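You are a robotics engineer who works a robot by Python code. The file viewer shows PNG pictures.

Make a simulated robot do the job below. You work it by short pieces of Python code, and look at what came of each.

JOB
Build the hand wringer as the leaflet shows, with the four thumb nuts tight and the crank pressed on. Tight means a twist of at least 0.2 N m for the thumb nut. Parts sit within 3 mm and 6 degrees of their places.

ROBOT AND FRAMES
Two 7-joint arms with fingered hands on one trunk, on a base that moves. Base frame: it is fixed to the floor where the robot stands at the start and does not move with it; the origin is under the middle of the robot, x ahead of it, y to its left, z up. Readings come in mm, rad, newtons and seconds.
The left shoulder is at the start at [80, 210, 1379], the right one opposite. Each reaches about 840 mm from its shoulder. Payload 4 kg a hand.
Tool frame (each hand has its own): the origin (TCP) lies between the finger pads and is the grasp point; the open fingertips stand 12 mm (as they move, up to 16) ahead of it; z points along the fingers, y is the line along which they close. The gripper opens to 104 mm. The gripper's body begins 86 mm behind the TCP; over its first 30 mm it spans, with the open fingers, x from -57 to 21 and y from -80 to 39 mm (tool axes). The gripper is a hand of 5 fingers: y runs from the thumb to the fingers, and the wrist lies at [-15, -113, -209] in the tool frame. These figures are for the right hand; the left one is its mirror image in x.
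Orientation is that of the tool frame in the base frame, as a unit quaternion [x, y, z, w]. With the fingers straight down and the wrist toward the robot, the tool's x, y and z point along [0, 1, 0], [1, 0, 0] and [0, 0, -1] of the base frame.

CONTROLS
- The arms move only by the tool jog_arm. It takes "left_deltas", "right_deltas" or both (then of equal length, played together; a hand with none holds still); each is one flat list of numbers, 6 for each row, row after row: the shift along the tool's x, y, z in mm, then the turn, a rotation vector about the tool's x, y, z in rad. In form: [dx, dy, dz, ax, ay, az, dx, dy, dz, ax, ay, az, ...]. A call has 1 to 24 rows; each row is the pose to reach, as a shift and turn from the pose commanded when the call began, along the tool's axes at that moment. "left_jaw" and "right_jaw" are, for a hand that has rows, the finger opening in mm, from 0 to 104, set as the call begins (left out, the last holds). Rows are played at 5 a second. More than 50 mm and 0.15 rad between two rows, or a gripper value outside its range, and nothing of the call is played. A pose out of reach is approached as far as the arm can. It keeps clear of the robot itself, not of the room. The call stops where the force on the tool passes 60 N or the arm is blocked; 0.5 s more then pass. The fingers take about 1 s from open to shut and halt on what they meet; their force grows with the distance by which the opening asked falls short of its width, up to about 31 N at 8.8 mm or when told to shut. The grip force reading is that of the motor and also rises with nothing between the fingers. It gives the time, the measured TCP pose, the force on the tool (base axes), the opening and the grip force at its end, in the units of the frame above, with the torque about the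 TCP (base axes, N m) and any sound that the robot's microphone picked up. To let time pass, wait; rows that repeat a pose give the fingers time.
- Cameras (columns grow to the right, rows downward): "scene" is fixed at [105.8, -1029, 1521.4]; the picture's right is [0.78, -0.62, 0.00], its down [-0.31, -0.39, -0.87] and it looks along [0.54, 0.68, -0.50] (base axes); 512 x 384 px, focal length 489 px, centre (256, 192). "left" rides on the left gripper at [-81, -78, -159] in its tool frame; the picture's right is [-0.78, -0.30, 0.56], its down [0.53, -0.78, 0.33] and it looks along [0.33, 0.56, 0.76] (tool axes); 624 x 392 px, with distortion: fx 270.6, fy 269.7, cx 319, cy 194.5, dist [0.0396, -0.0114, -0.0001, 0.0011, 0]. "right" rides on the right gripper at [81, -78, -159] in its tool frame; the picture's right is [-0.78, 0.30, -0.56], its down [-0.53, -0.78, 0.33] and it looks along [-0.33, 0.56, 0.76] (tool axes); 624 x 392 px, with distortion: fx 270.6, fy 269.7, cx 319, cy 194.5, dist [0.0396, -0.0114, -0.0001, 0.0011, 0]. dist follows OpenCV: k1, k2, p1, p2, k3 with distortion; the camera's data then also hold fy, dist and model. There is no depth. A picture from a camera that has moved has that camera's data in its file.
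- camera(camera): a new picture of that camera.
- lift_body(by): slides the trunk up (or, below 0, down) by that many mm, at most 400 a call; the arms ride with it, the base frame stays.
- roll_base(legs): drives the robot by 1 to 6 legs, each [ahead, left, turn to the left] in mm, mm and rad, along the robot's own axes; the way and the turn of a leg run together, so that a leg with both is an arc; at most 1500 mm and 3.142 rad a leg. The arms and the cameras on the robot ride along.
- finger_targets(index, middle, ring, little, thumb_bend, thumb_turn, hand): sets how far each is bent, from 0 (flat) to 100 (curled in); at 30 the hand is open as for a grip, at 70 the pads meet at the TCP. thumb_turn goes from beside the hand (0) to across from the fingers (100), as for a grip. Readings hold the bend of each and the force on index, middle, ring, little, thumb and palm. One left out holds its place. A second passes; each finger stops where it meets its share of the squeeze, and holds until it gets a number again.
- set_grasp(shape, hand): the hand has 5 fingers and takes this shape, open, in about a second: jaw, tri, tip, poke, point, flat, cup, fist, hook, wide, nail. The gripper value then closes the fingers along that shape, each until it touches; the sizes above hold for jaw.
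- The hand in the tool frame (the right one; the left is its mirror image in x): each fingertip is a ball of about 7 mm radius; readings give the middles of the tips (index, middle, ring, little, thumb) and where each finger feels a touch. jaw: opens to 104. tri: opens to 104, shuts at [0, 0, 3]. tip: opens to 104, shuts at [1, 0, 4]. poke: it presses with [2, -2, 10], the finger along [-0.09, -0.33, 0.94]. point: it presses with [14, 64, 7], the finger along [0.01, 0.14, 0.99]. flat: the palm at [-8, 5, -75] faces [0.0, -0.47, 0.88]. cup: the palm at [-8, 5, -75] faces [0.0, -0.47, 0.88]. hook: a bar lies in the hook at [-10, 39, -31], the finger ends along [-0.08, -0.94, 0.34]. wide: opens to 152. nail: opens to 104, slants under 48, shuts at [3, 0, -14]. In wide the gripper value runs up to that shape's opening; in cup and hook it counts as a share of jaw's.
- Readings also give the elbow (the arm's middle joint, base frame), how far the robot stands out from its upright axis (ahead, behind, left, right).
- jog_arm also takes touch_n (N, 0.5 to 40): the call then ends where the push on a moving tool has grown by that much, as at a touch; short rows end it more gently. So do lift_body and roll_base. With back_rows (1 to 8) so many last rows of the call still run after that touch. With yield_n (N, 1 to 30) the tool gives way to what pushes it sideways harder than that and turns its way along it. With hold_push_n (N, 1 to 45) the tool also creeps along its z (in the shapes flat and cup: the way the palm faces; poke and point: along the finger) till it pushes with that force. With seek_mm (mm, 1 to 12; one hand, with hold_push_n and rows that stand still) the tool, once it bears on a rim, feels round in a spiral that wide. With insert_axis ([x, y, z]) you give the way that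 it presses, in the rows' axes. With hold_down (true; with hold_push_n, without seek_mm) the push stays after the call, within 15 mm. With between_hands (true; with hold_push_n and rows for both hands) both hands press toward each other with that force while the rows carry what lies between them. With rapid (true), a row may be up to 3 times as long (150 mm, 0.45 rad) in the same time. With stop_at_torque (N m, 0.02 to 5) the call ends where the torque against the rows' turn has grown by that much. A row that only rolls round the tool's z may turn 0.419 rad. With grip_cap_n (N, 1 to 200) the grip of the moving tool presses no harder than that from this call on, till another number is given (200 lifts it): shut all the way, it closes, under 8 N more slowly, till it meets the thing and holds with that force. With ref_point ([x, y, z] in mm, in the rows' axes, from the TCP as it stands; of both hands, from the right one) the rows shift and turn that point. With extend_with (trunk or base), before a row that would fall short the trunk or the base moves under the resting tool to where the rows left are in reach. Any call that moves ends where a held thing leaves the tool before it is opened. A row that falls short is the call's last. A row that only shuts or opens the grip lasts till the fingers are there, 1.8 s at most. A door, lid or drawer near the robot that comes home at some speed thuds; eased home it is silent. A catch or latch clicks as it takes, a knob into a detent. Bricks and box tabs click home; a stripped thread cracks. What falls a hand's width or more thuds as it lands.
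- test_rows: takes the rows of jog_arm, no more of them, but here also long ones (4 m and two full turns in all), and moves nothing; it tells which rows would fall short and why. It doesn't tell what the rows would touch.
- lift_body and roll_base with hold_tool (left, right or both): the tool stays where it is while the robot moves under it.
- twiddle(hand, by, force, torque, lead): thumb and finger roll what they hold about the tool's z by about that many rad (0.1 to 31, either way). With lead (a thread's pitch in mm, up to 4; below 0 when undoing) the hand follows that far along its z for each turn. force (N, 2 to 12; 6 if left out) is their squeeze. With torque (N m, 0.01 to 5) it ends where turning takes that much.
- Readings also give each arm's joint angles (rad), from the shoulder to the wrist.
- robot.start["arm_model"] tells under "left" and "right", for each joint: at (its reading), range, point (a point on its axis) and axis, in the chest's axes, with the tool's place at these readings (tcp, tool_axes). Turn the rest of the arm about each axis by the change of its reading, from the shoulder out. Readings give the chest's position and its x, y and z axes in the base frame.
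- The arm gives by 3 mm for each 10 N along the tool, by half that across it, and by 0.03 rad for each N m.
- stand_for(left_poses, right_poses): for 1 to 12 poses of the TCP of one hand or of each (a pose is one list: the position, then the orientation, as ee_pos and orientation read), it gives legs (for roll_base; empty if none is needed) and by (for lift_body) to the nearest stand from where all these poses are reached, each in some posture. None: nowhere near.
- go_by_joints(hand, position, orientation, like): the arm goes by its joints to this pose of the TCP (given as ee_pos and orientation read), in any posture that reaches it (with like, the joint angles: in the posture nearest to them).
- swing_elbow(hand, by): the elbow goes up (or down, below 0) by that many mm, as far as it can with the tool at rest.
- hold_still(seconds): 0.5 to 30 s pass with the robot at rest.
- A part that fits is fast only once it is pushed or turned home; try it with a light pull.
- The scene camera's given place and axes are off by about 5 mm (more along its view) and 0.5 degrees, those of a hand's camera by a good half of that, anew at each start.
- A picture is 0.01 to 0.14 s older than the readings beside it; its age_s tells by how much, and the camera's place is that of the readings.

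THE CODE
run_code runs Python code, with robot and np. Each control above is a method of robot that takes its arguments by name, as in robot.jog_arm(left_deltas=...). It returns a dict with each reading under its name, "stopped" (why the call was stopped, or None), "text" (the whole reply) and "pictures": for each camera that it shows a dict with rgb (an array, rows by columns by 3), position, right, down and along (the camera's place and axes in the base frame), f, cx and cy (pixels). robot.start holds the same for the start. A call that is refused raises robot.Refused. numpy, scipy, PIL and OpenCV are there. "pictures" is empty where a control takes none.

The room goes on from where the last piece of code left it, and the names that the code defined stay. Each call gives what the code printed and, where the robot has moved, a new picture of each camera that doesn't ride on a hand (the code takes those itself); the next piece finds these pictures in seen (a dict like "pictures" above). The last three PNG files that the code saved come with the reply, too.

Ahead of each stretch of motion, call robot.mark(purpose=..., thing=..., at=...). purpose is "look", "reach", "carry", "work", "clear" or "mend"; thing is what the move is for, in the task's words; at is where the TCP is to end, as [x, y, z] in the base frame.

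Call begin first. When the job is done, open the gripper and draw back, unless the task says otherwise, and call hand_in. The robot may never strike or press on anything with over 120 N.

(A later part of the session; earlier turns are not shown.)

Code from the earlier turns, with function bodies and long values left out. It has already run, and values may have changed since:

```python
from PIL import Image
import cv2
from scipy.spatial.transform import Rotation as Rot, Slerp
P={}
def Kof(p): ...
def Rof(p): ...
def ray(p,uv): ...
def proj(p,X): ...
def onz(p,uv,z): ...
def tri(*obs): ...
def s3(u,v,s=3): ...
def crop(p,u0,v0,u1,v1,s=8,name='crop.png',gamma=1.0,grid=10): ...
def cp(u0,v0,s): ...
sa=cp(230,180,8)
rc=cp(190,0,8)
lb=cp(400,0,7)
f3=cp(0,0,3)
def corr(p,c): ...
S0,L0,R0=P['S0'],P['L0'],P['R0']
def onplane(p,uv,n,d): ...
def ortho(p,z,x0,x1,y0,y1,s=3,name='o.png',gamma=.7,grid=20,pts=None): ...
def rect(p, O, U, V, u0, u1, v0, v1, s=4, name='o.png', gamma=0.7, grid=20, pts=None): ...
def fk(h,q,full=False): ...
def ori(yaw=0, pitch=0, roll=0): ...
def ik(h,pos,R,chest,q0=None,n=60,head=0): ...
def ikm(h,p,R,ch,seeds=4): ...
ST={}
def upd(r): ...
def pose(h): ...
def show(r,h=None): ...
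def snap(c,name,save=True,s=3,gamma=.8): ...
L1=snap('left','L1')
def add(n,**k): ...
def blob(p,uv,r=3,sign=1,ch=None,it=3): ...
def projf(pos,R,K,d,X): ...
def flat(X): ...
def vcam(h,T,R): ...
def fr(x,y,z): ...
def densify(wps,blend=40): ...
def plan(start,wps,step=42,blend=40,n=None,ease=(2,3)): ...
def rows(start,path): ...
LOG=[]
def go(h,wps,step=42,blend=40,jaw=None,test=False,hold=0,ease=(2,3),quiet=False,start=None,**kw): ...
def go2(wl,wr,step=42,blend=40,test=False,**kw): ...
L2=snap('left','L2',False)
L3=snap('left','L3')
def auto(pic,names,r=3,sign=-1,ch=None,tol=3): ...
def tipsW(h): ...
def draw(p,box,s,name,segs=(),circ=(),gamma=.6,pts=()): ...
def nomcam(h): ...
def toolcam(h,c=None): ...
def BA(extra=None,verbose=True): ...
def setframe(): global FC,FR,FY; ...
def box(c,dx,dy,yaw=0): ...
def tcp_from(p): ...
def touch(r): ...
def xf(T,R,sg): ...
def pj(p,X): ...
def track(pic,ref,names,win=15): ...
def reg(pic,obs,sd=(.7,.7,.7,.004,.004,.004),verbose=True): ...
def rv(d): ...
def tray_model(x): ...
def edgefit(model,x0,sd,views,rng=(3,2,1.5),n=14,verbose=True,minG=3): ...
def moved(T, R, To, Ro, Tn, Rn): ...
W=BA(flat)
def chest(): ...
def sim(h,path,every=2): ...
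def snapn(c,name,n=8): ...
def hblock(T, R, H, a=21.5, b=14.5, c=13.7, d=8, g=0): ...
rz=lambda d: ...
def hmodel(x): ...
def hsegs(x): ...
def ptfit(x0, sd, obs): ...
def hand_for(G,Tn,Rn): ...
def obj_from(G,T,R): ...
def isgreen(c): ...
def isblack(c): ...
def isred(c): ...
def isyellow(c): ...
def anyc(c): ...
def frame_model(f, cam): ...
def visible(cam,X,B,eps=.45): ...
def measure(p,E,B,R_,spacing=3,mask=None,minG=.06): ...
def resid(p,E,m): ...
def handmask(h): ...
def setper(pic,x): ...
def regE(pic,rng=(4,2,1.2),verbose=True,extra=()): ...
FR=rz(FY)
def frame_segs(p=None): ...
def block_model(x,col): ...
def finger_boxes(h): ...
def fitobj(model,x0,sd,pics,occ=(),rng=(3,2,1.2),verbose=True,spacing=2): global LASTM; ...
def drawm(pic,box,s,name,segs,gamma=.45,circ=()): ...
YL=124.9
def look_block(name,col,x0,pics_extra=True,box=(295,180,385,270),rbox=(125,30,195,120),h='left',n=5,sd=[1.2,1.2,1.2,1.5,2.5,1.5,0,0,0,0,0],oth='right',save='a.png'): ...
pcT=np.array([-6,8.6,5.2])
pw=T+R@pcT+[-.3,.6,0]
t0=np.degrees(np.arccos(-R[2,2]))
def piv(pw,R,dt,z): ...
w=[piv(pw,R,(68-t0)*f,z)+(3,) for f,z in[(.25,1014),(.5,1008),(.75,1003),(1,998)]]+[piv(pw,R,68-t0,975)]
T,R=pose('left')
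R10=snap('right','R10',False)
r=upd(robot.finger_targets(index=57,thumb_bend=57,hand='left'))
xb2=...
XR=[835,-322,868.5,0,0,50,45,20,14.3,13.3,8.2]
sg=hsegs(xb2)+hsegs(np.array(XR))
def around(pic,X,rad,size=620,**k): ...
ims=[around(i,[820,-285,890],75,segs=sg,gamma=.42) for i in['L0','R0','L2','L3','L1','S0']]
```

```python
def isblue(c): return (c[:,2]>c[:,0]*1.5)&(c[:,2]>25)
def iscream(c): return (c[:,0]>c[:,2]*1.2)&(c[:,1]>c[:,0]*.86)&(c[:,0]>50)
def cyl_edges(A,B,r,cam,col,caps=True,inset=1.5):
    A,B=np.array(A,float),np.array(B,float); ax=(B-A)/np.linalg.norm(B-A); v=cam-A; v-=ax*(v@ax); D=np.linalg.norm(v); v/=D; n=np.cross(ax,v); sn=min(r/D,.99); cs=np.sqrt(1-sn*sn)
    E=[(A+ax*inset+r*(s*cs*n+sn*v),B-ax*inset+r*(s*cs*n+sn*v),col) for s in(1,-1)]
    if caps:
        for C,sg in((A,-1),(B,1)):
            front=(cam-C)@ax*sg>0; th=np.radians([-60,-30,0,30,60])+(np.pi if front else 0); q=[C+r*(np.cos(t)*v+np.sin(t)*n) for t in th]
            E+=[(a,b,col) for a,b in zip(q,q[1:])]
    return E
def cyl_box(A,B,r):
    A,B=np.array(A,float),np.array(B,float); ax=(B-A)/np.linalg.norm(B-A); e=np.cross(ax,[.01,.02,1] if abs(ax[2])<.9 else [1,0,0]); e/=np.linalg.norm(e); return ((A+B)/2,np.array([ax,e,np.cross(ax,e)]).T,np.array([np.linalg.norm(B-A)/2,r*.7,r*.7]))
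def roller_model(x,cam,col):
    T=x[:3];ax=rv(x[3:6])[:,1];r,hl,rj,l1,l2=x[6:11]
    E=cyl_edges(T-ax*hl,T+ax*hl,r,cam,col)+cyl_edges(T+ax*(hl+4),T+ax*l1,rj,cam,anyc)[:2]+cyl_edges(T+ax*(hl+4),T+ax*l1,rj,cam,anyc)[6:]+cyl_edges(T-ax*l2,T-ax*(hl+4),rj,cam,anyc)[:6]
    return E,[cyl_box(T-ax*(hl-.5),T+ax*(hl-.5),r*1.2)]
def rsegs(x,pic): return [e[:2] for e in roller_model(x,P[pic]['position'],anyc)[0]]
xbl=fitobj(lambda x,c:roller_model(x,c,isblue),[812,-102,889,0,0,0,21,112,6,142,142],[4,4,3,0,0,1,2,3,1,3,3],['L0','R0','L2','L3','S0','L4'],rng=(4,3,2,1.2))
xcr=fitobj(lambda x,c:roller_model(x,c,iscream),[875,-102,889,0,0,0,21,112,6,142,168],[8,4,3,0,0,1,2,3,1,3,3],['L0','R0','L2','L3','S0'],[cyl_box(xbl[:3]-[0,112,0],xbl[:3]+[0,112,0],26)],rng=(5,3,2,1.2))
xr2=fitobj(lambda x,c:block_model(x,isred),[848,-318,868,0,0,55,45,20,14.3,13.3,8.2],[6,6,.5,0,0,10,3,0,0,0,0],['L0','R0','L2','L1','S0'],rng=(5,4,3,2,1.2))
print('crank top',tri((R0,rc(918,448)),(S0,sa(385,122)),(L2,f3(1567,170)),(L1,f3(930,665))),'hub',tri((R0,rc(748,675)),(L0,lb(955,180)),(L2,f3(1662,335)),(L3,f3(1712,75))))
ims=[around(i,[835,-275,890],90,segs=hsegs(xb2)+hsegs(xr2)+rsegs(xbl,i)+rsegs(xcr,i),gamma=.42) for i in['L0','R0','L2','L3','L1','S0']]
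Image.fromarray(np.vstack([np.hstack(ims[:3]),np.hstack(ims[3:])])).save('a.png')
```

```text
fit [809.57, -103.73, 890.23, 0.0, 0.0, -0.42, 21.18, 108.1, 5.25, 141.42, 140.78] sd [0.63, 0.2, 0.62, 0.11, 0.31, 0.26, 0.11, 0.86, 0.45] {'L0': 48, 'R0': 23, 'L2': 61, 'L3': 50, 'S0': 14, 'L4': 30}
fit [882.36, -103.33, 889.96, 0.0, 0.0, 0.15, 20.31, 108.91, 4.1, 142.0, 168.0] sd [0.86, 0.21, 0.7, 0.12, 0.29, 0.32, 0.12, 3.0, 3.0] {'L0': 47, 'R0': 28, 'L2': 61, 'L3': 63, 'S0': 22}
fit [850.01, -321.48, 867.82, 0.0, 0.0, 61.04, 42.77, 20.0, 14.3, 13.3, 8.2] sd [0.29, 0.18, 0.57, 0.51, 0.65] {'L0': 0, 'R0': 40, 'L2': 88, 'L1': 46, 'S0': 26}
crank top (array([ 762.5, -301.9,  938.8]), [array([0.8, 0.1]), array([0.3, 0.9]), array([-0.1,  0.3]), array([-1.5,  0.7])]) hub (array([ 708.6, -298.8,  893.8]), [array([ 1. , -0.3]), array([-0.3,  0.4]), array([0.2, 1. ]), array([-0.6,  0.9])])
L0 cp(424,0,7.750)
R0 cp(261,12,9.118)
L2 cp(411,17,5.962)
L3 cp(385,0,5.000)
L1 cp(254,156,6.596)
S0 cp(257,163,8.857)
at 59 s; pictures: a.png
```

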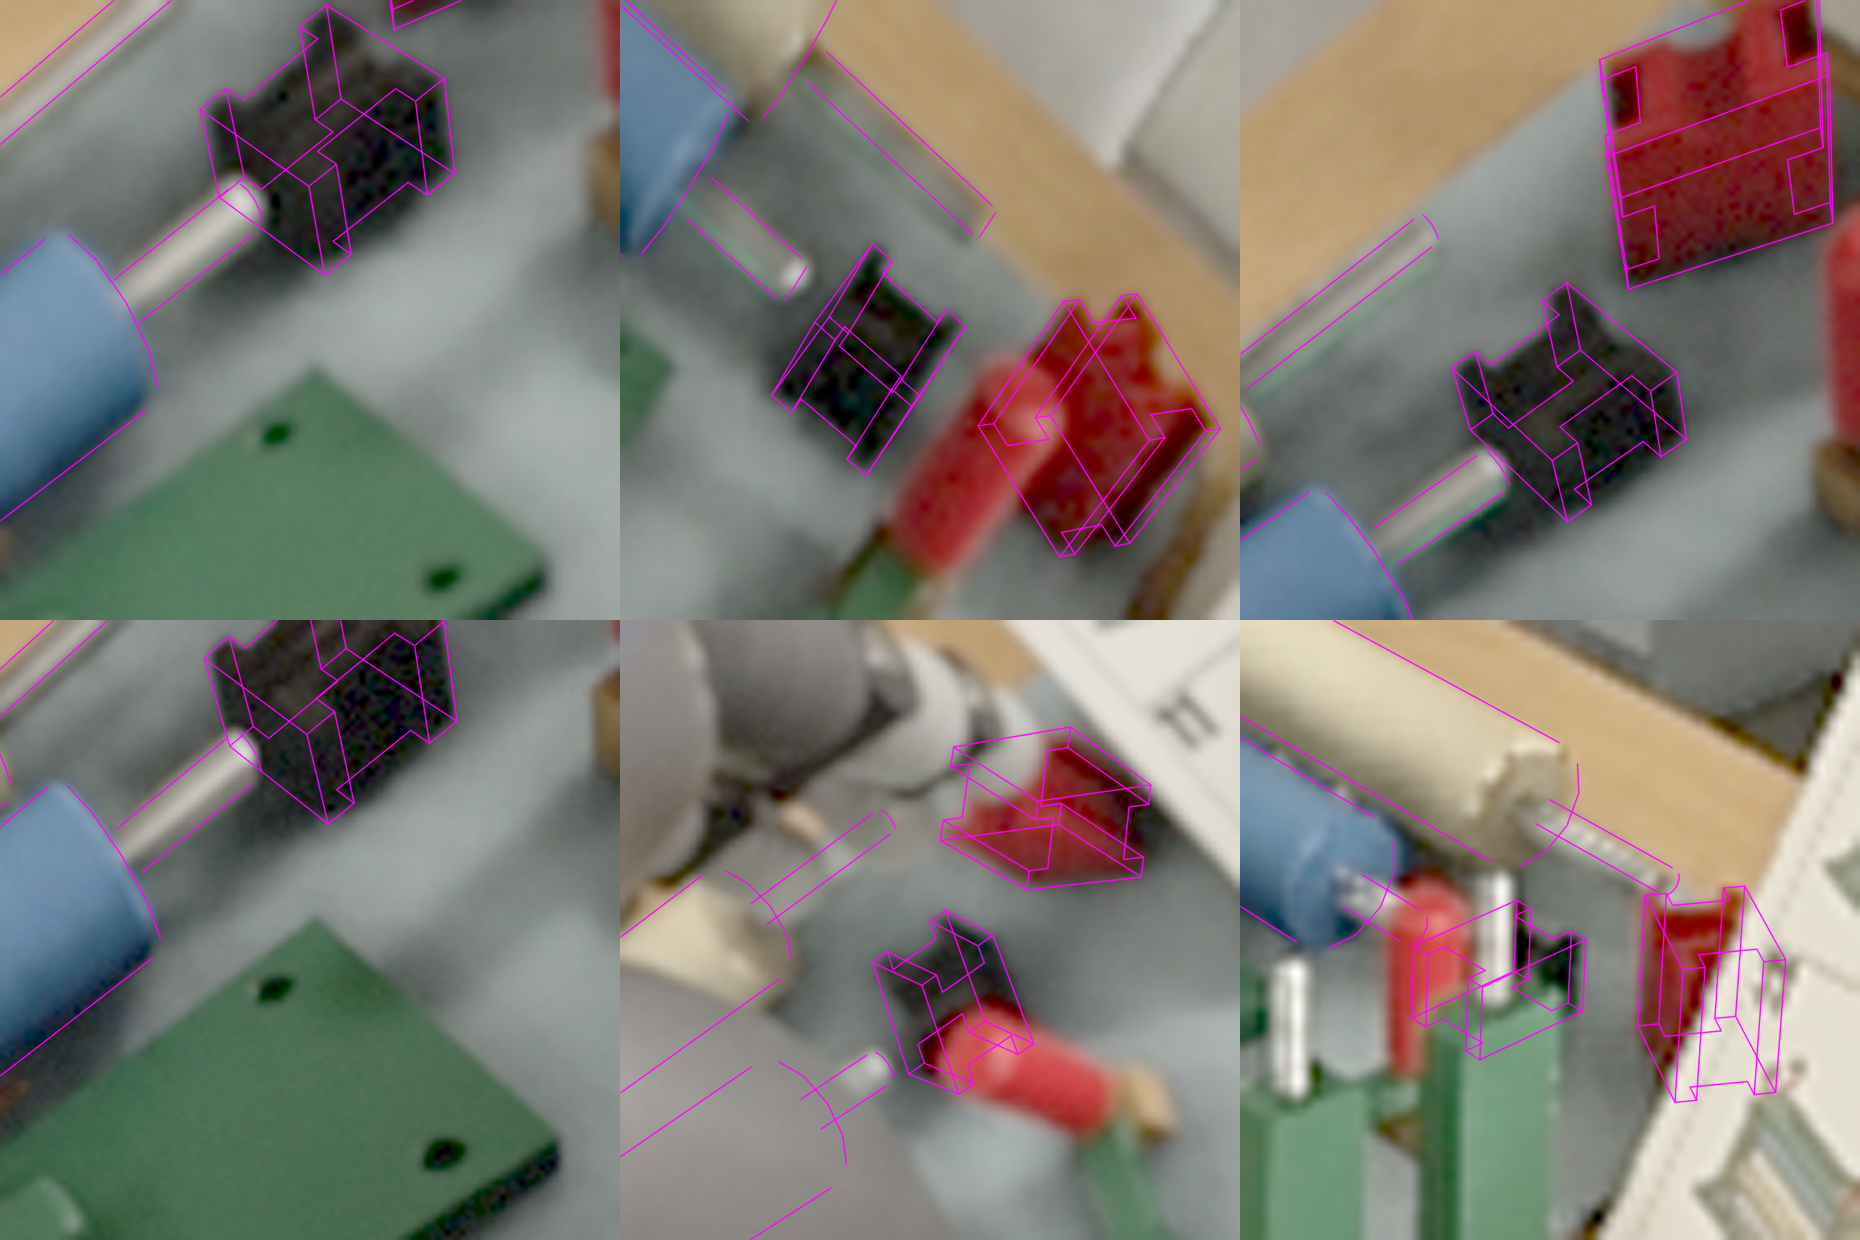

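```python
T,R=pose('left')
r=go('left',[(T+[-4,-1,16],R,8),(T+[-70,0,50],R,25),(T+[-75,60,70],ori(-75,0,58))],step=25); touch(r)
robot.mark(purpose='reach',thing='black bearing block',at=[815,-261,888])
r=upd(robot.finger_targets(index=49,thumb_bend=51,middle=0,ring=0,little=0,hand='left')); print(r['left_fingertips'])
L21=snap('left','L21',False); R11=snapn('right','R11',4); regE('R11')
Rp=ori(0.3,8,0); pre=np.array([810,-261,945.])
w=[([590,-270,1010],ori(-50,0,35),60),([760,-261,1000],ori(-8,8,5),50),(pre,Rp)]
p=go('left',w,test=True)
draw(R11,(60,40,230,200),7,'a.png',segs=hblock(fr(0,YL,914.7),FR,23.8,19.8,14.2,13.3,8.3),gamma=.45);
```

```text
t 61.5 stopped: None
  left pos [532.0, -382.4, 1007.1] F [0.0, 0.7, 0.0] T [0.01, 0.0, -0.01] w 42.7 gf 0.0 ff [0.0, 0.0, 0.0, 0.1, 0.0, 0.1] elbow [161.8, -121.5, 974.0]
  err [ 0.4 -0.9  0.9] [ 0.17 -0.28 -0.08]
   [] 
[[-5.2, 35.0, 6.3], [11.7, 100.5, -13.4], [31.9, 95.5, -19.4], [48.4, 58.1, -24.0], [-2.1, -33.9, 3.0]]
noise 6.46
R11 n 328 mad 0.29 [-1.9572, -0.4577, -0.1747, -0.0038, -0.0027, 0.001]
15 rows; every row is in reach
left fingertips at the last pose, as now bent (base frame): [[844.0, -265.0, 941.0], [905.0, -247.0, 969.0], [899.0, -226.0, 974.0], [862.0, -211.0, 973.0], [775.0, -262.0, 934.0]]
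at 63 s; pictures: scene, a.png
```

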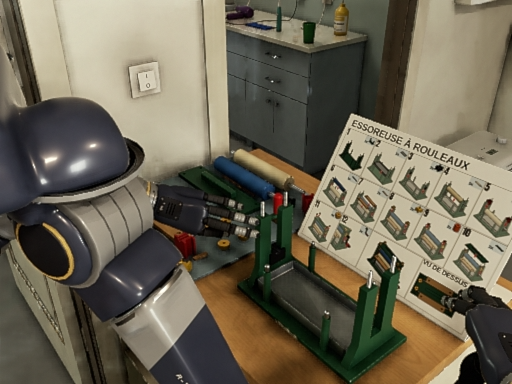

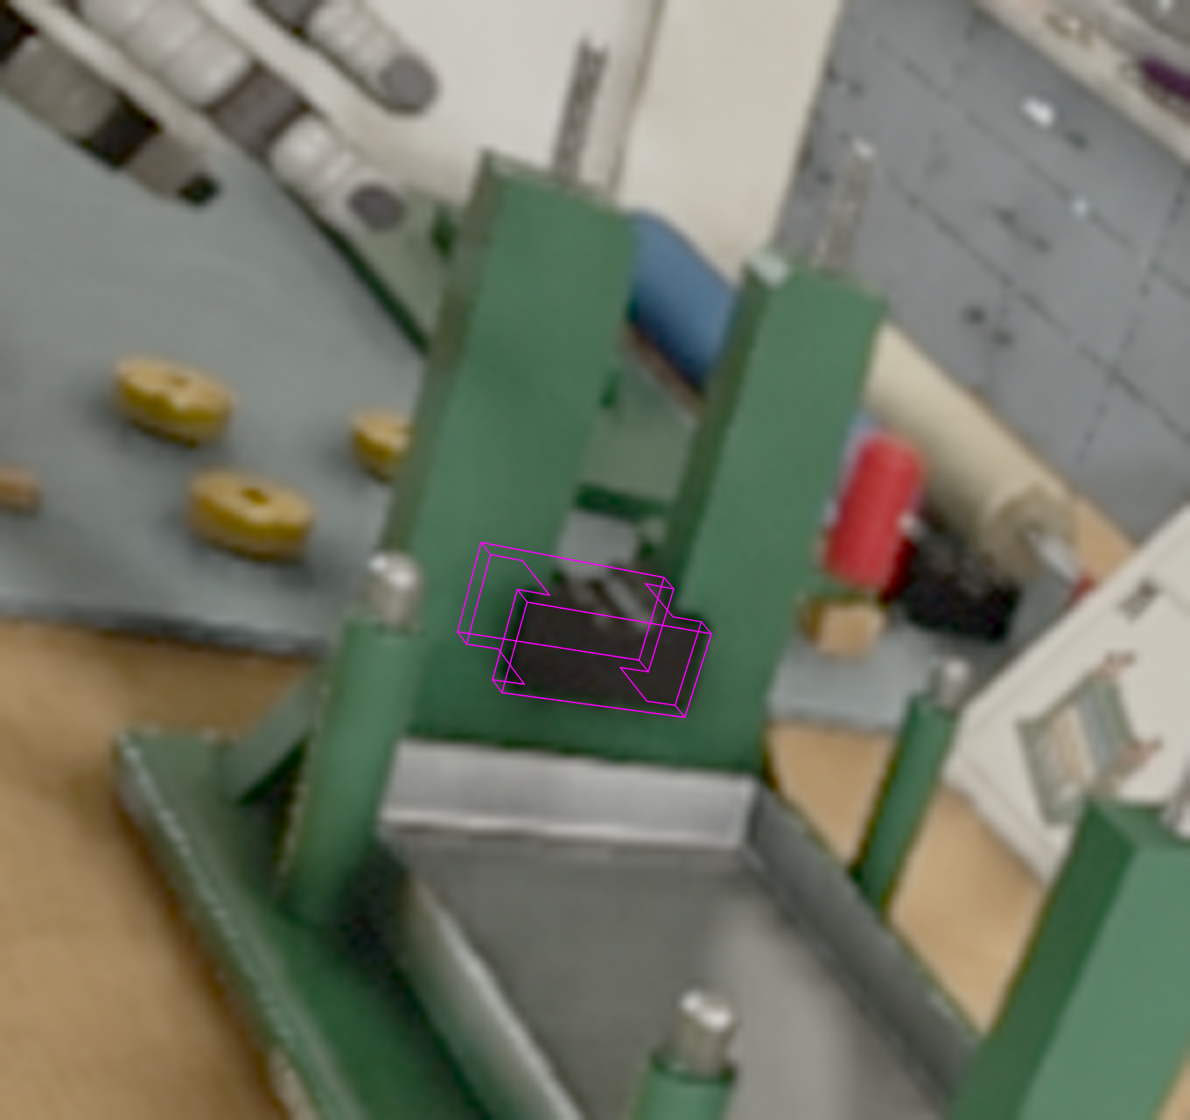

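```python
snap('scene','S1'); snap('right','R12'); snap('left','L22')
```

```text
at 63 s; pictures: scene.png, right.png, left.png
```

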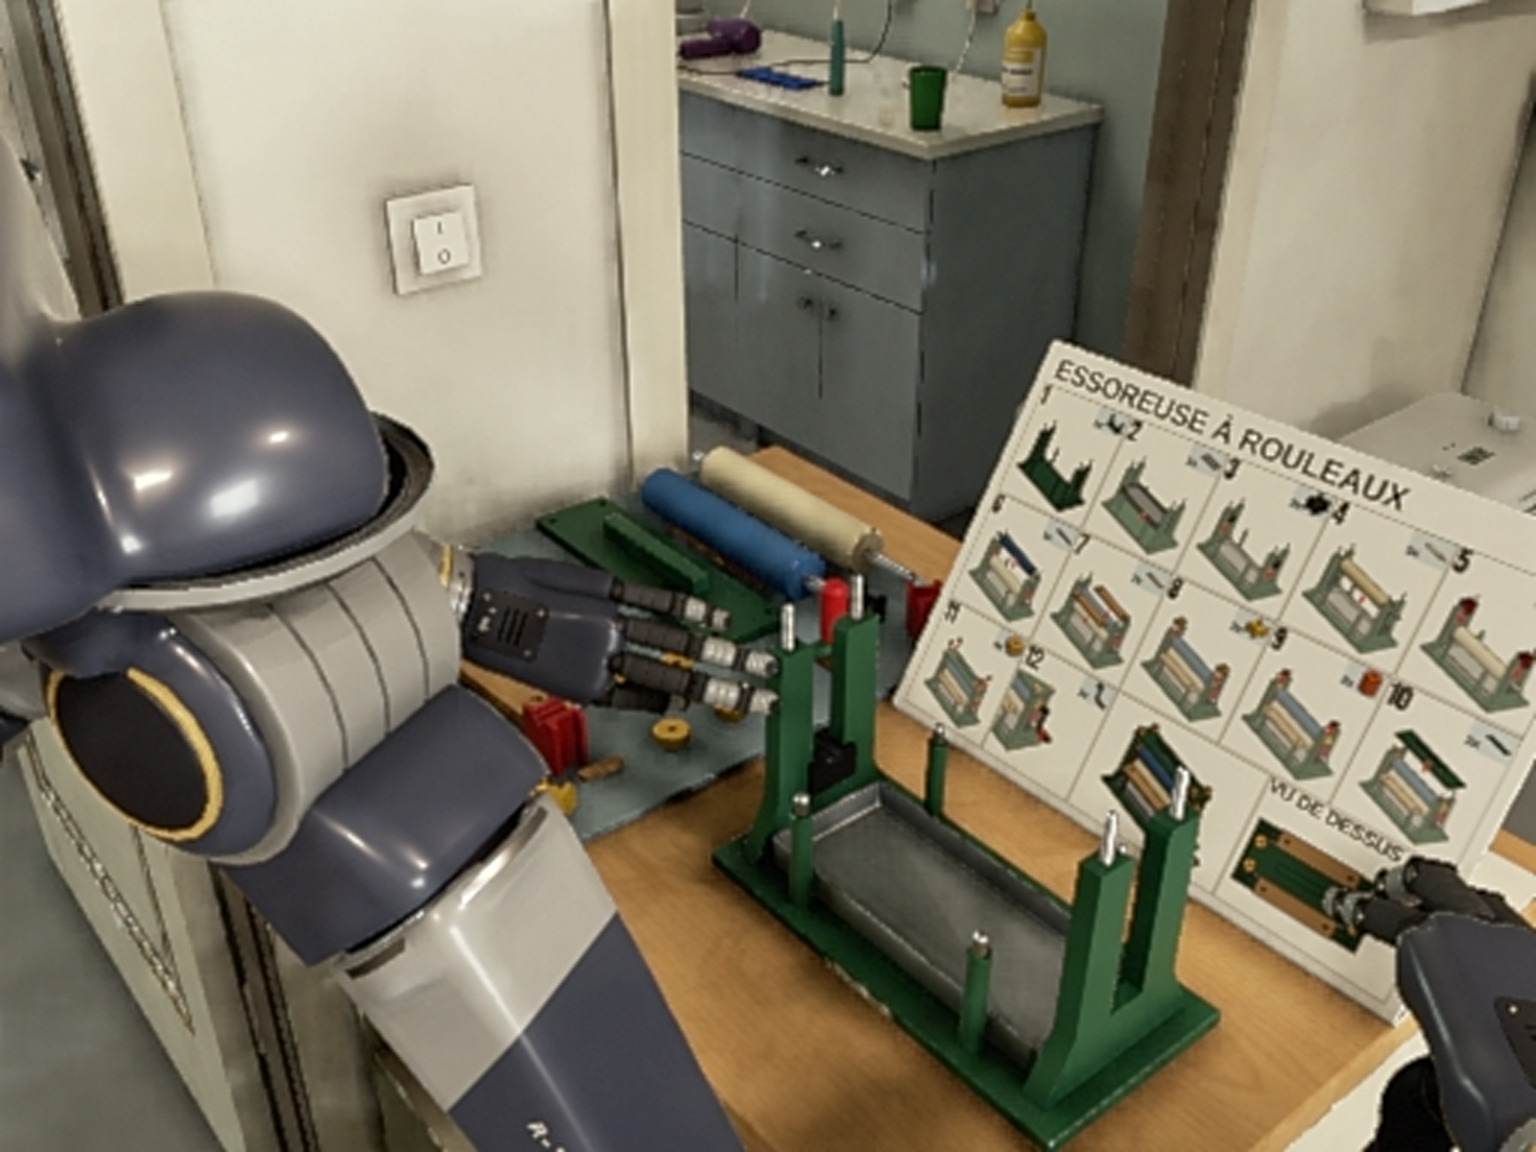

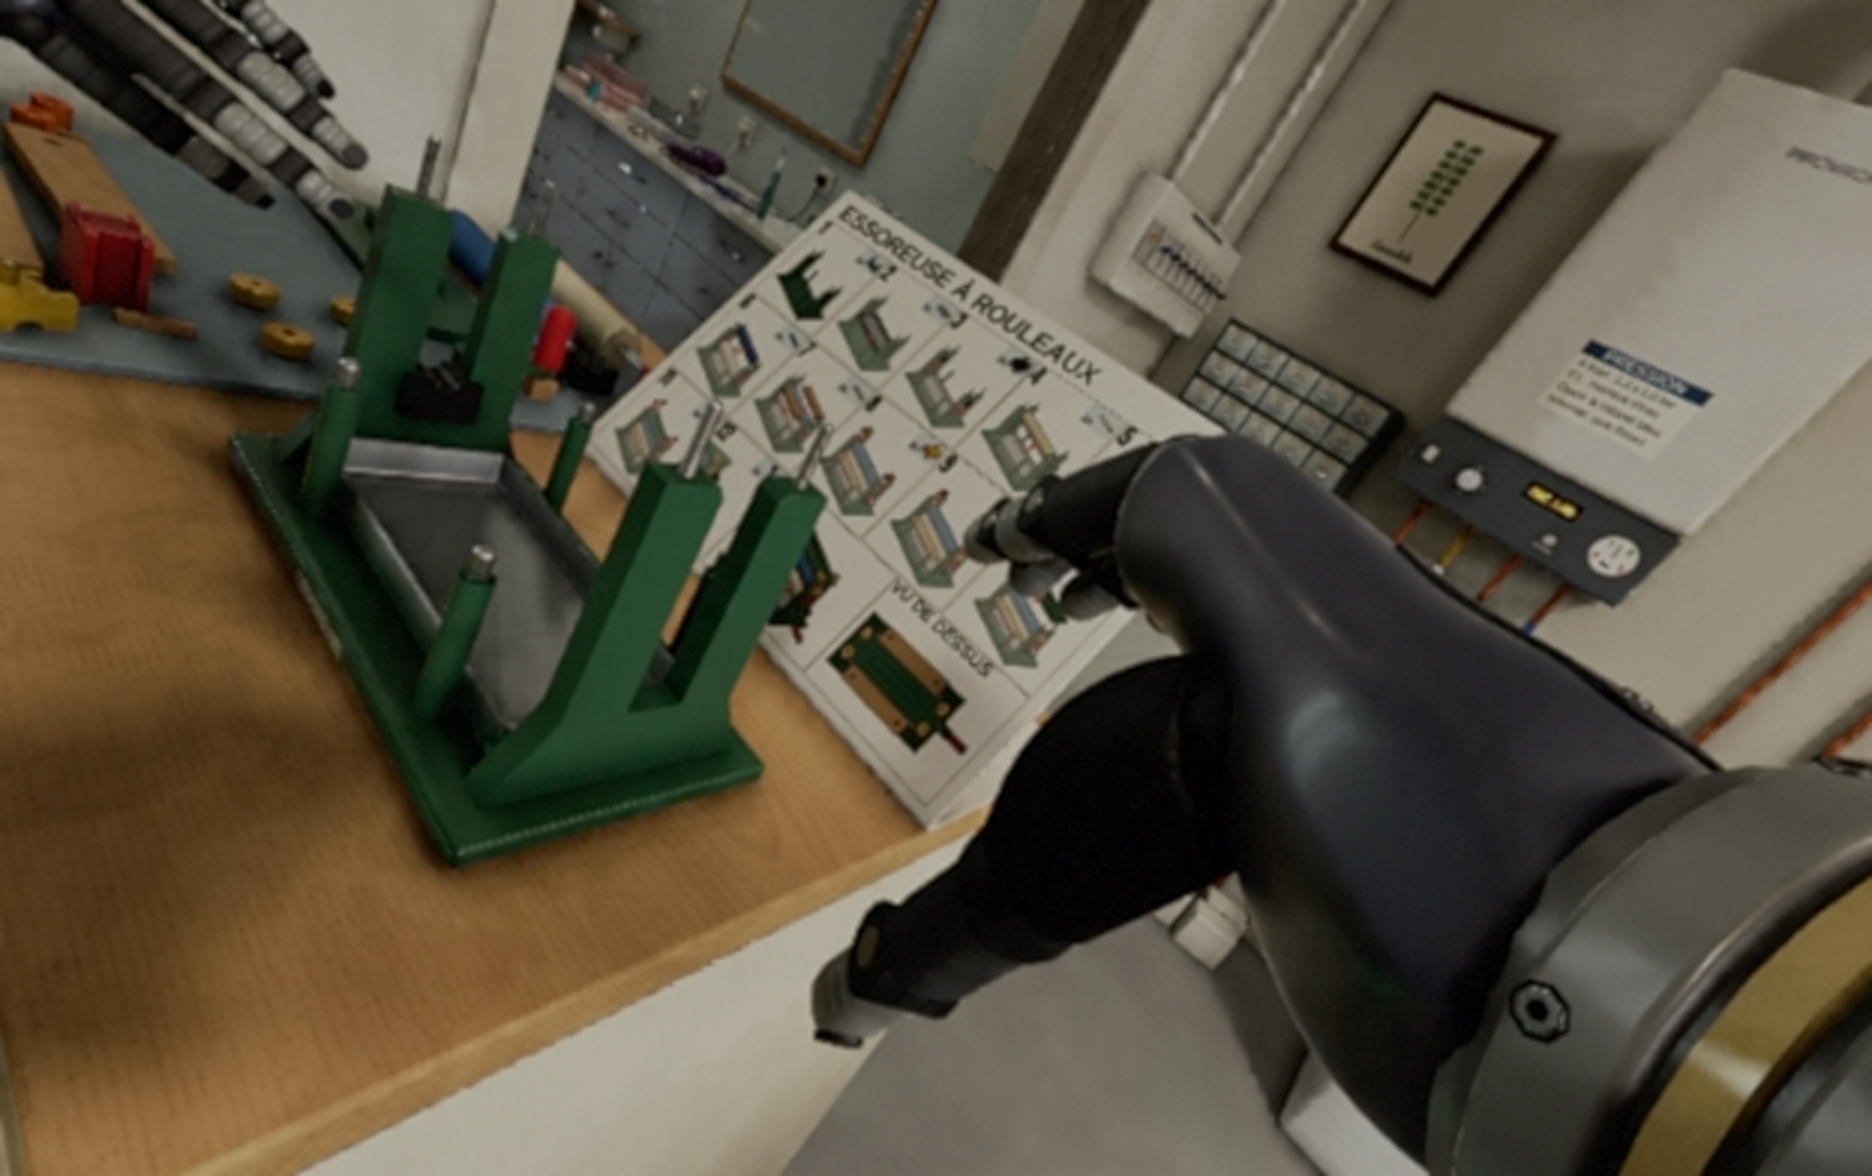

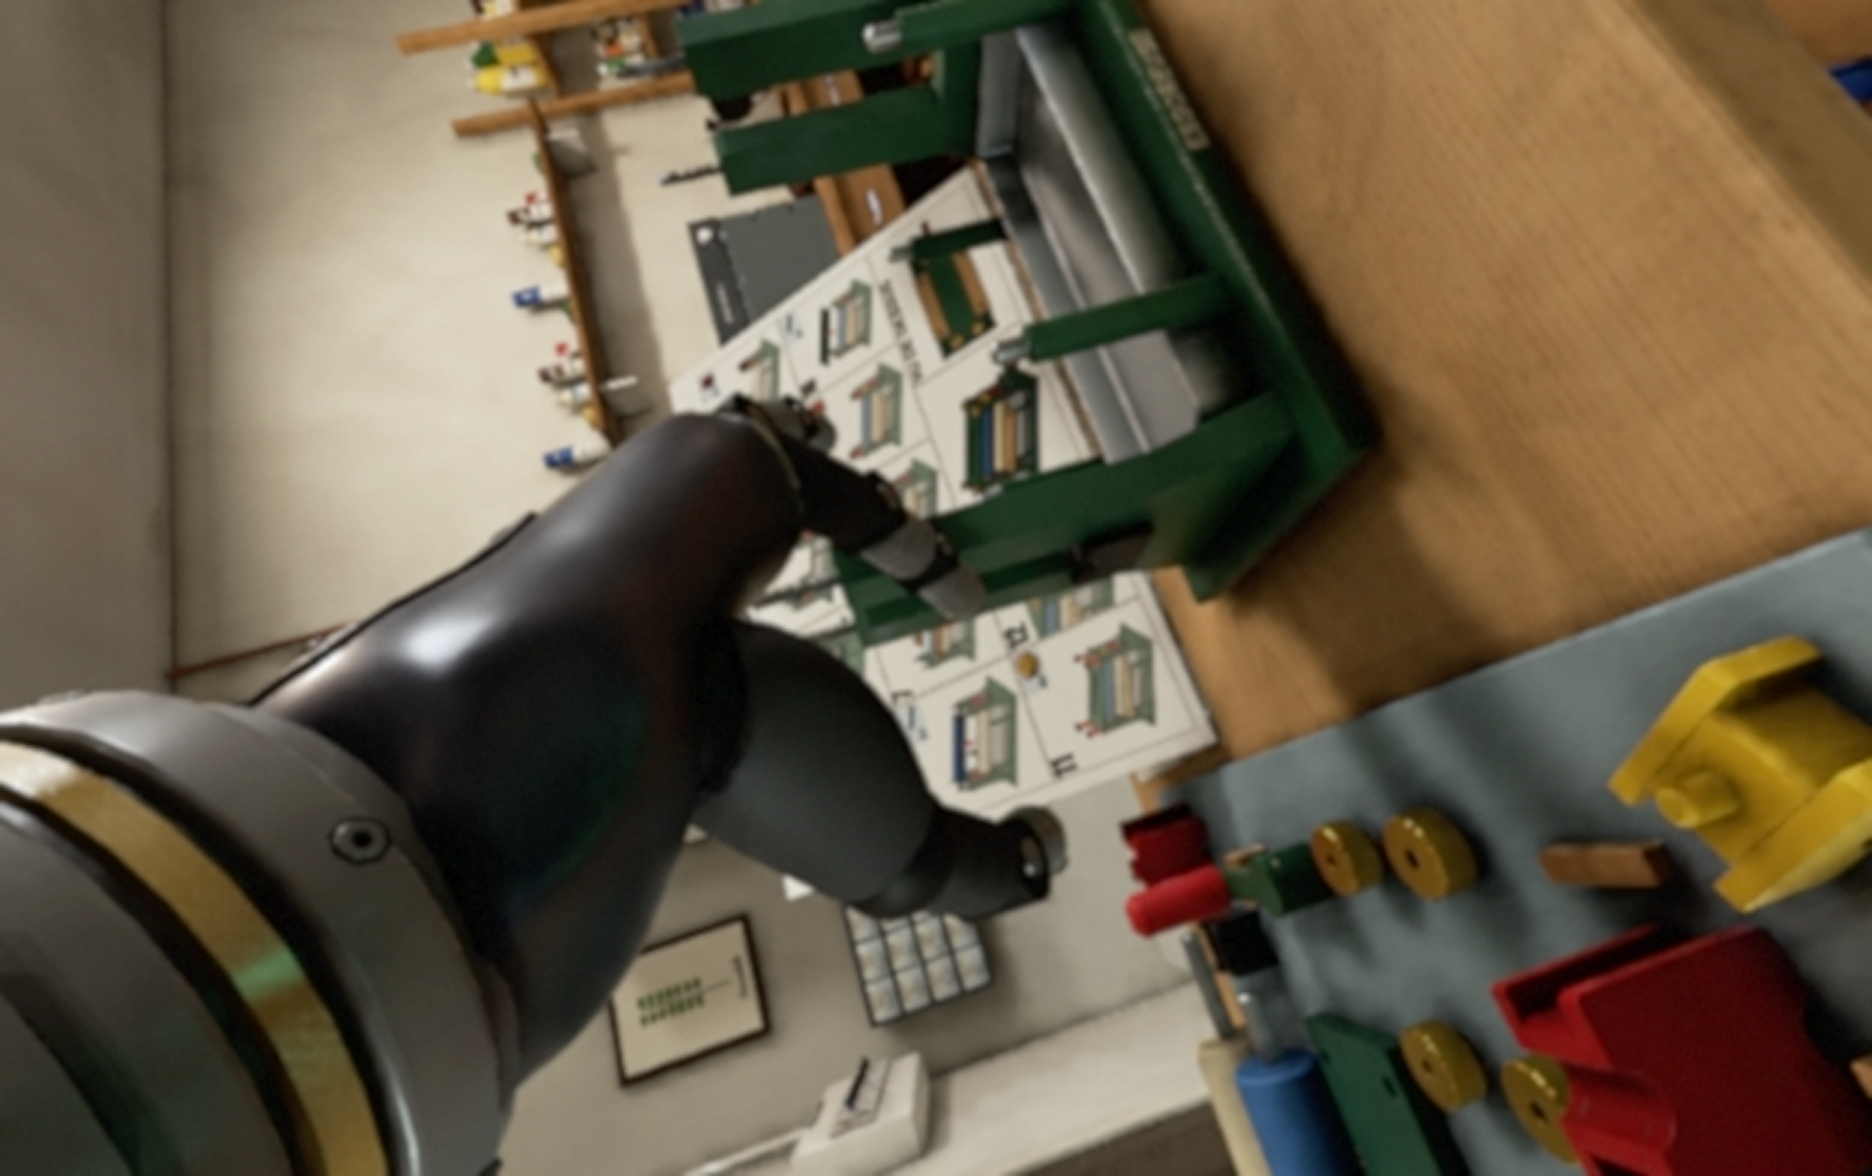

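```python
print(w[-1][0],pre if 'pre' in globals() else None); print(np.round(xb2,1),np.round(xr2,1))
robot.mark(purpose='reach',thing='black bearing block',at=[810,-261,945])
r=go('left',w)
snapn('left','L23',5); snap('left','L23s'); snap('scene','S2')
print(tipsW('left').round(1))
```

```text
[ 810. -261.  945.] [ 810. -261.  945.]
[ 8.208e+02 -2.673e+02  8.675e+02  0.000e+00  0.000e+00  8.000e-01
  2.380e+01  1.980e+01  1.420e+01  1.330e+01  8.300e+00] [ 850.  -321.5  867.8    0.     0.    61.    42.8   20.    14.3   13.3
    8.2]
t 66.2 stopped: None
  left pos [809.6, -260.2, 943.0] F [0.6, -0.4, 0.6] T [0.0, 0.04, -0.01] w 74.3 gf 0.1 ff [0.1, 0.1, 0.0, 0.0, 0.0, 0.0] elbow [388.3, -279.5, 1020.9]
  err [-0.4  0.8 -2. ] [-0.03  0.22  0.1 ]
noise 1.86
[[ 846.4 -265.2  942.9]
 [ 912.1 -247.7  975.5]
 [ 902.4 -227.6  979.1]
 [ 874.8 -208.7  984.5]
 [ 757.5 -271.6  932.5]]
at 66 s; pictures: scene, left.png, scene.png
```

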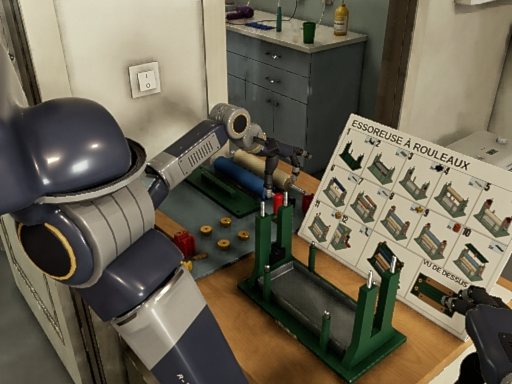

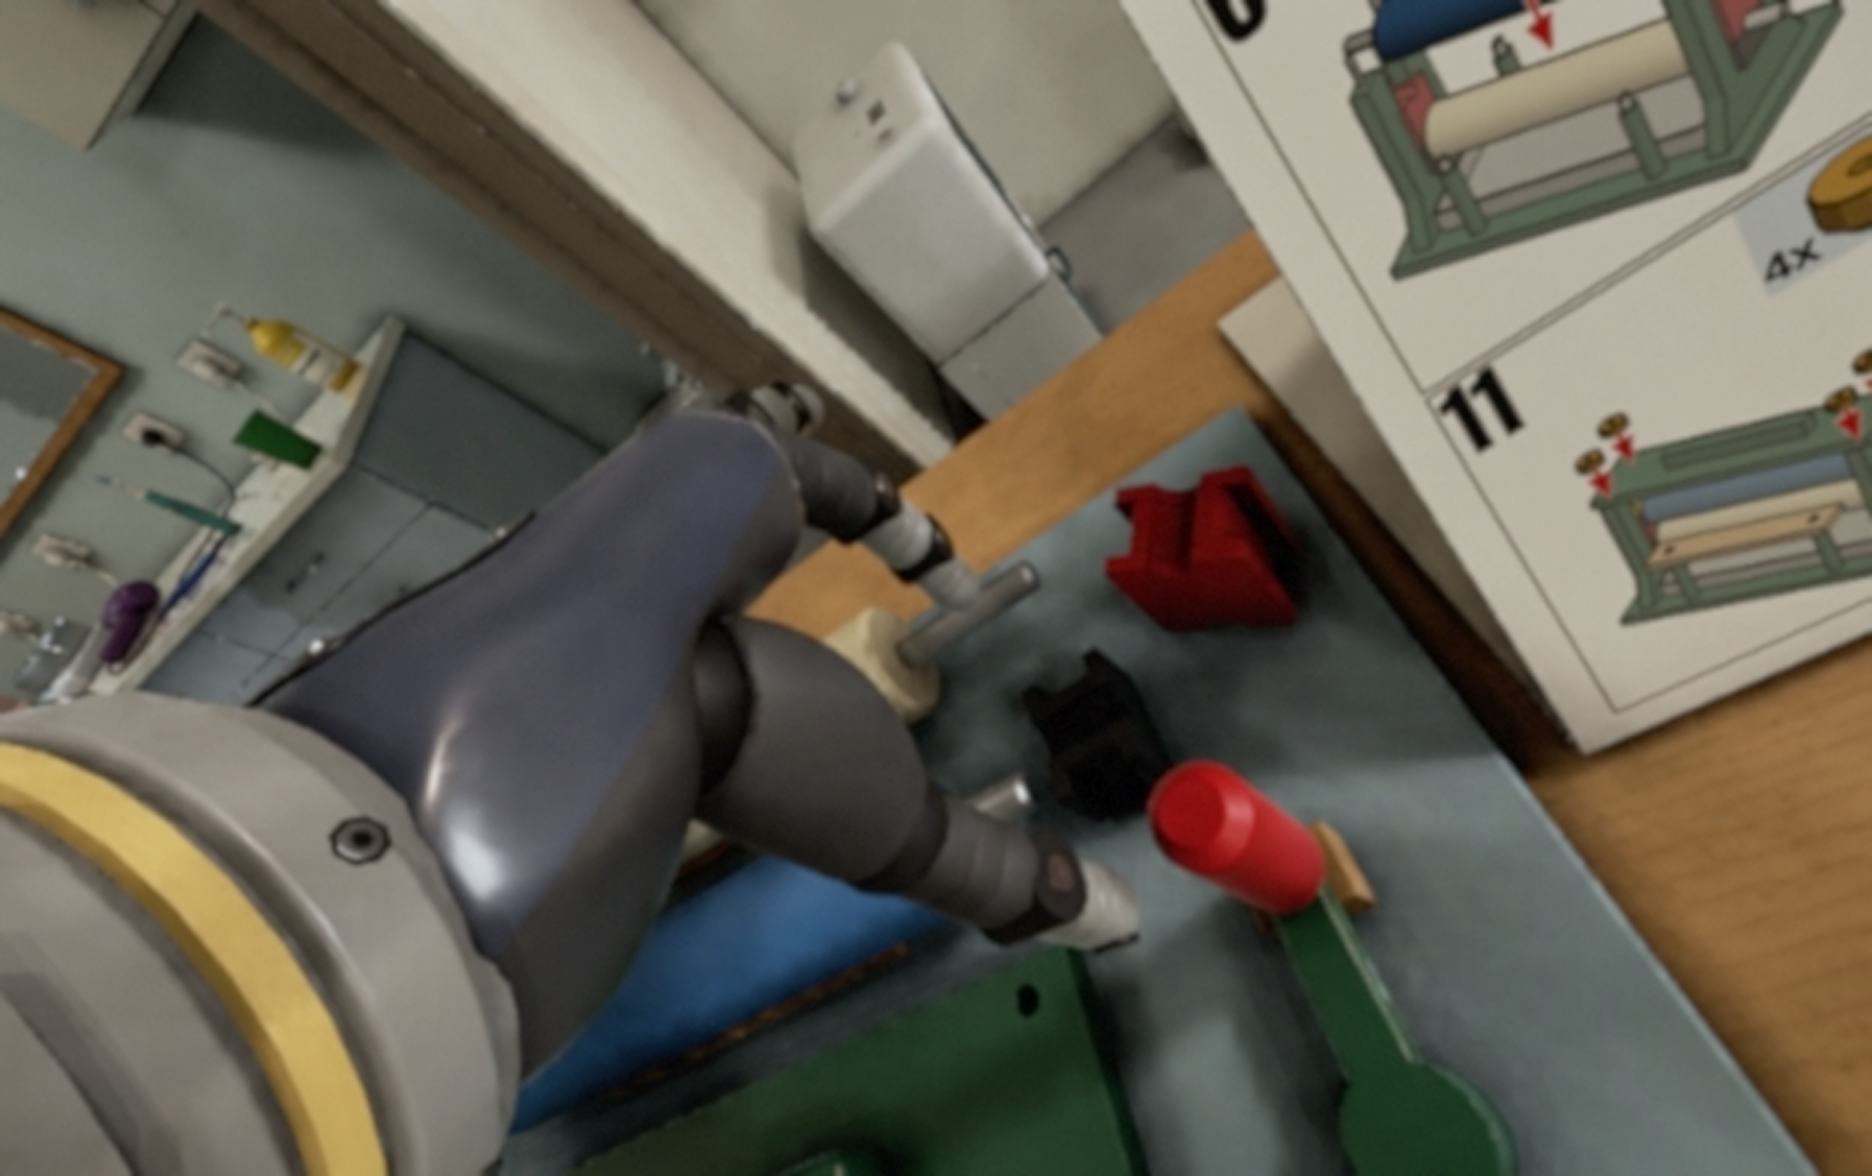

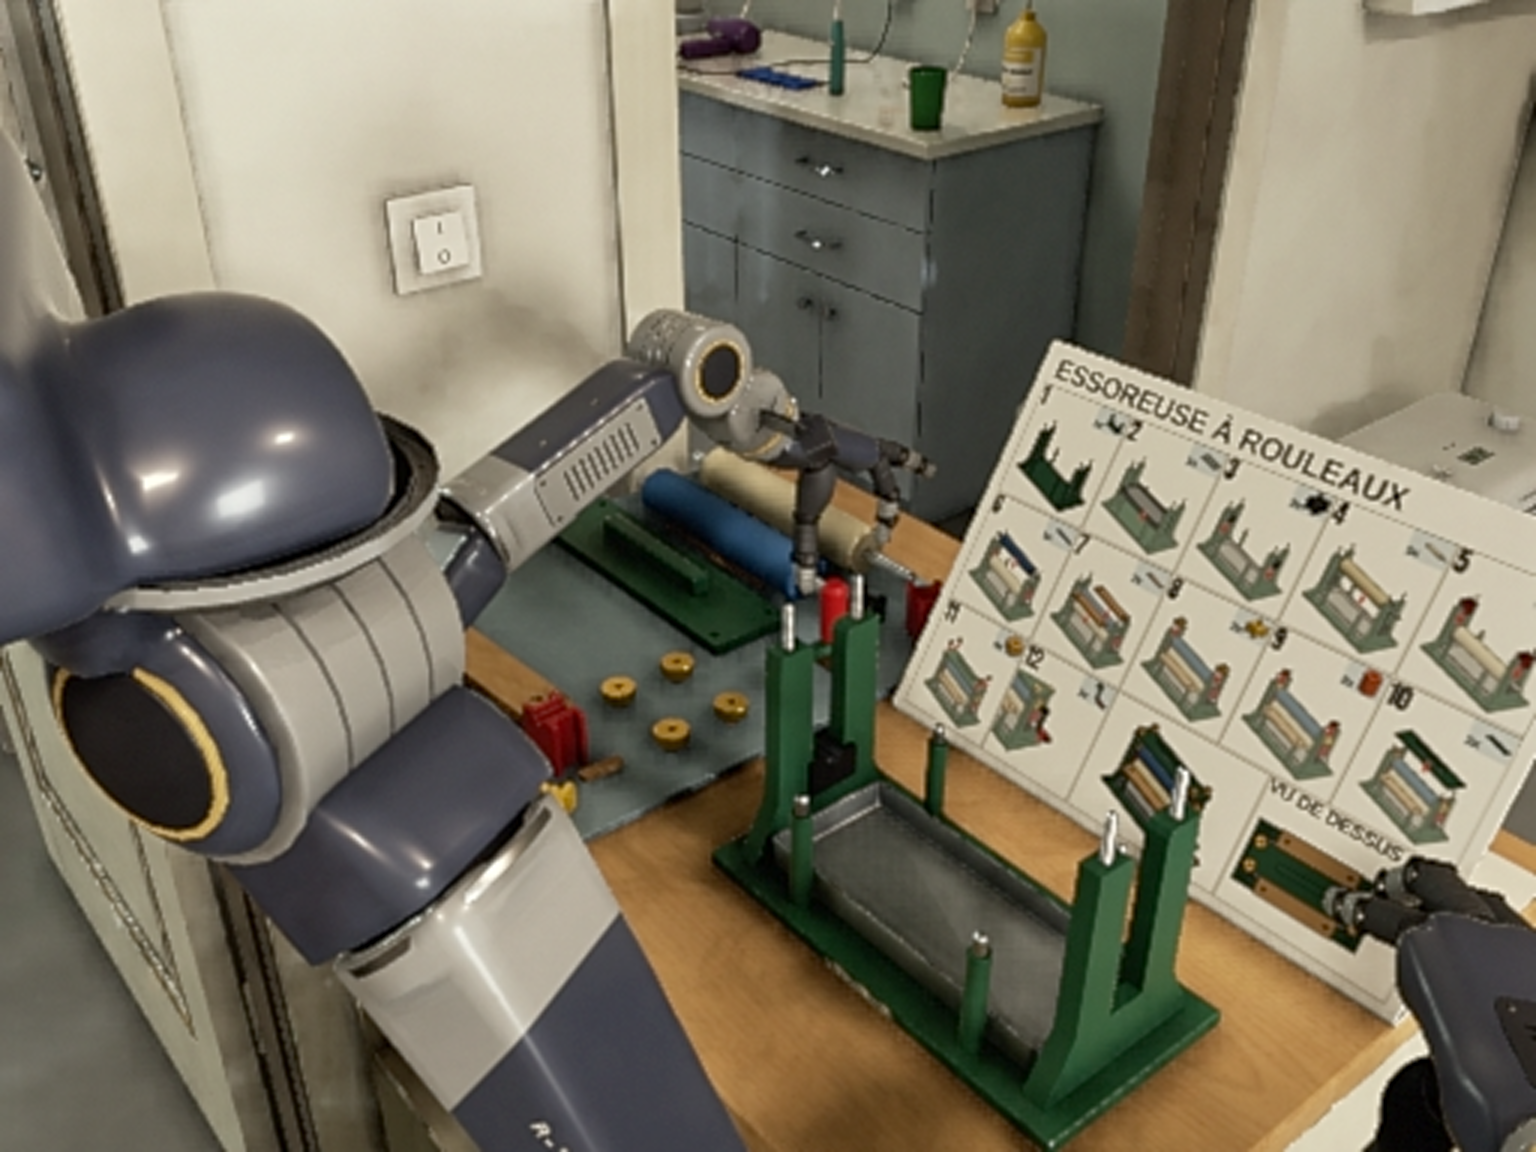

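```python
print({k:v for k,v in ST.items() if k.startswith('left')})
for t in LOG[-6:]:
    print([l for l in t.split('\n') if l.startswith('left_finger') or l.startswith('clock') or 'bend' in l])
Lb=P['L23']
ims=[draw(Lb,(290,140,480,330),6,'a.png',segs=hsegs(xb2)+hsegs(xr2),gamma=.45,pts=list(tipsW('left')))]
print(list(W.keys()))
```

```text
{'left_ee_pos': [809.6, -260.2, 943.0], 'left_orientation': [0.703, 0.708, 0.048, 0.048], 'left_ft_force': [0.6, -0.4, 0.6], 'left_wrist_torque': [0.0, 0.04, -0.01], 'left_grip_width': 74.3, 'left_gripper_force': 0.1, 'left_shape': 'fingers', 'left_bend': [47.0, 0.0, 0.0, 10.0, 33.0, 100.0], 'left_finger forces': [0.1, 0.1, 0.0, 0.0, 0.0, 0.0], 'left_fingertips': [[-5.3, 36.4, 5.1], [11.8, 106.0, -18.3], [31.9, 97.1, -23.2], [51.0, 70.6, -32.3], [-11.0, -53.1, 3.3]], 'left_joint angles': [-0.417, 0.716, 0.513, 1.265, -0.276, -1.115, -0.093], 'left_elbow': [388.3, -279.5, 1020.9], "left joints allow a turn about the tool's z of": [1.745, -1.745], 'left_touch': [None, [4.6, 59.0, -49.7], None, None, None], 'left_mean force': [0.23, 0.03, -0.02]}
['clock: 50.2', 'left_bend: [52.0, 15.0, 15.0, 43.0, 68.0, 98.0]', 'left_finger forces: [3.5, 0.1, 0.1, 0.0, 3.5, 0.0]', 'left_fingertips: [[-7.1, 27.5, 7.4], [11.3, 83.8, -2.8], [30.3, 79.8, -8.4], [43.6, 47.8, -20.1], [-5.1, -11.3, 3.4]]', 'right_bend: [30.0, 30.0, 30.0, 30.0, 30.0, 97.0]']
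['clock: 52.2', 'left_bend: [52.0, 15.0, 15.0, 43.0, 68.0, 98.0]', 'left_finger forces: [3.0, 0.0, 0.0, 0.0, 4.4, 0.0]', 'left_fingertips: [[-7.1, 27.5, 7.4], [11.3, 83.8, -2.8], [30.3, 79.8, -8.4], [43.6, 47.8, -20.1], [-5.1, -11.3, 3.4]]', 'right_bend: [30.0, 30.0, 30.0, 30.0, 30.0, 97.0]']
['clock: 55.0', 'left_bend: [52.0, 15.0, 15.0, 43.0, 68.0, 98.0]', 'left_finger forces: [3.6, 0.0, 0.0, 0.1, 3.3, 0.1]', 'left_fingertips: [[-7.1, 27.5, 7.4], [11.3, 83.8, -2.8], [30.3, 79.8, -8.4], [43.6, 47.8, -20.1], [-4.6, -11.9, 3.7]]', 'right_bend: [30.0, 30.0, 30.0, 30.0, 30.0, 97.0]']
['clock: 57.9', 'left_bend: [52.0, 15.0, 15.0, 43.0, 67.0, 98.0]', 'left_finger forces: [3.0, 2.0, 0.0, 0.0, 4.1, 0.1]', 'left_fingertips: [[-6.1, 27.4, 6.8], [9.9, 84.9, -3.5], [30.3, 79.8, -8.4], [43.6, 47.8, -20.1], [-4.6, -11.9, 3.7]]', 'right_bend: [30.0, 30.0, 30.0, 30.0, 30.0, 97.0]']
['clock: 61.5', 'left_bend: [51.0, 15.0, 15.0, 43.0, 58.0, 98.0]', 'left_finger forces: [0.0, 0.0, 0.0, 0.1, 0.0, 0.1]', 'left_fingertips: [[-5.4, 28.6, 7.1], [11.3, 85.7, -2.8], [30.3, 79.8, -8.4], [43.6, 47.8, -20.1], [-3.4, -28.7, 4.2]]', 'right_bend: [30.0, 30.0, 30.0, 30.0, 30.0, 97.0]']
['clock: 66.2', 'left_bend: [47.0, 0.0, 0.0, 10.0, 33.0, 100.0]', 'left_finger forces: [0.1, 0.1, 0.0, 0.0, 0.0, 0.0]', 'left_fingertips: [[-5.3, 36.4, 5.1], [11.8, 106.0, -18.3], [31.9, 97.1, -23.2], [51.0, 70.6, -32.3], [-11.0, -53.1, 3.3]]', 'right_bend: [30.0, 30.0, 30.0, 30.0, 30.0, 97.0]']
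['nut1', 'nut2', 'nut3', 'nut4', 'b1L', 'b1R', 'b2L', 'b2R', 'pNR', 'pFR', 'pNL', 'pFL', 'matR', 'or2', 'swI', 'swO', 'baseNL', 'sLNt', 'sLNb', 'sLFt', 'sLFb', 'sRNt', 'sRNb', 'sRFt', 'sRFb', 'pstNL', 'pstFL', 'pstNR', 'pstFR', 'baseNR', 'baseFR', 'lf1', 'lf2', 'lf3', 'lf4', 'or1']
at 66 s; pictures: a.png
```

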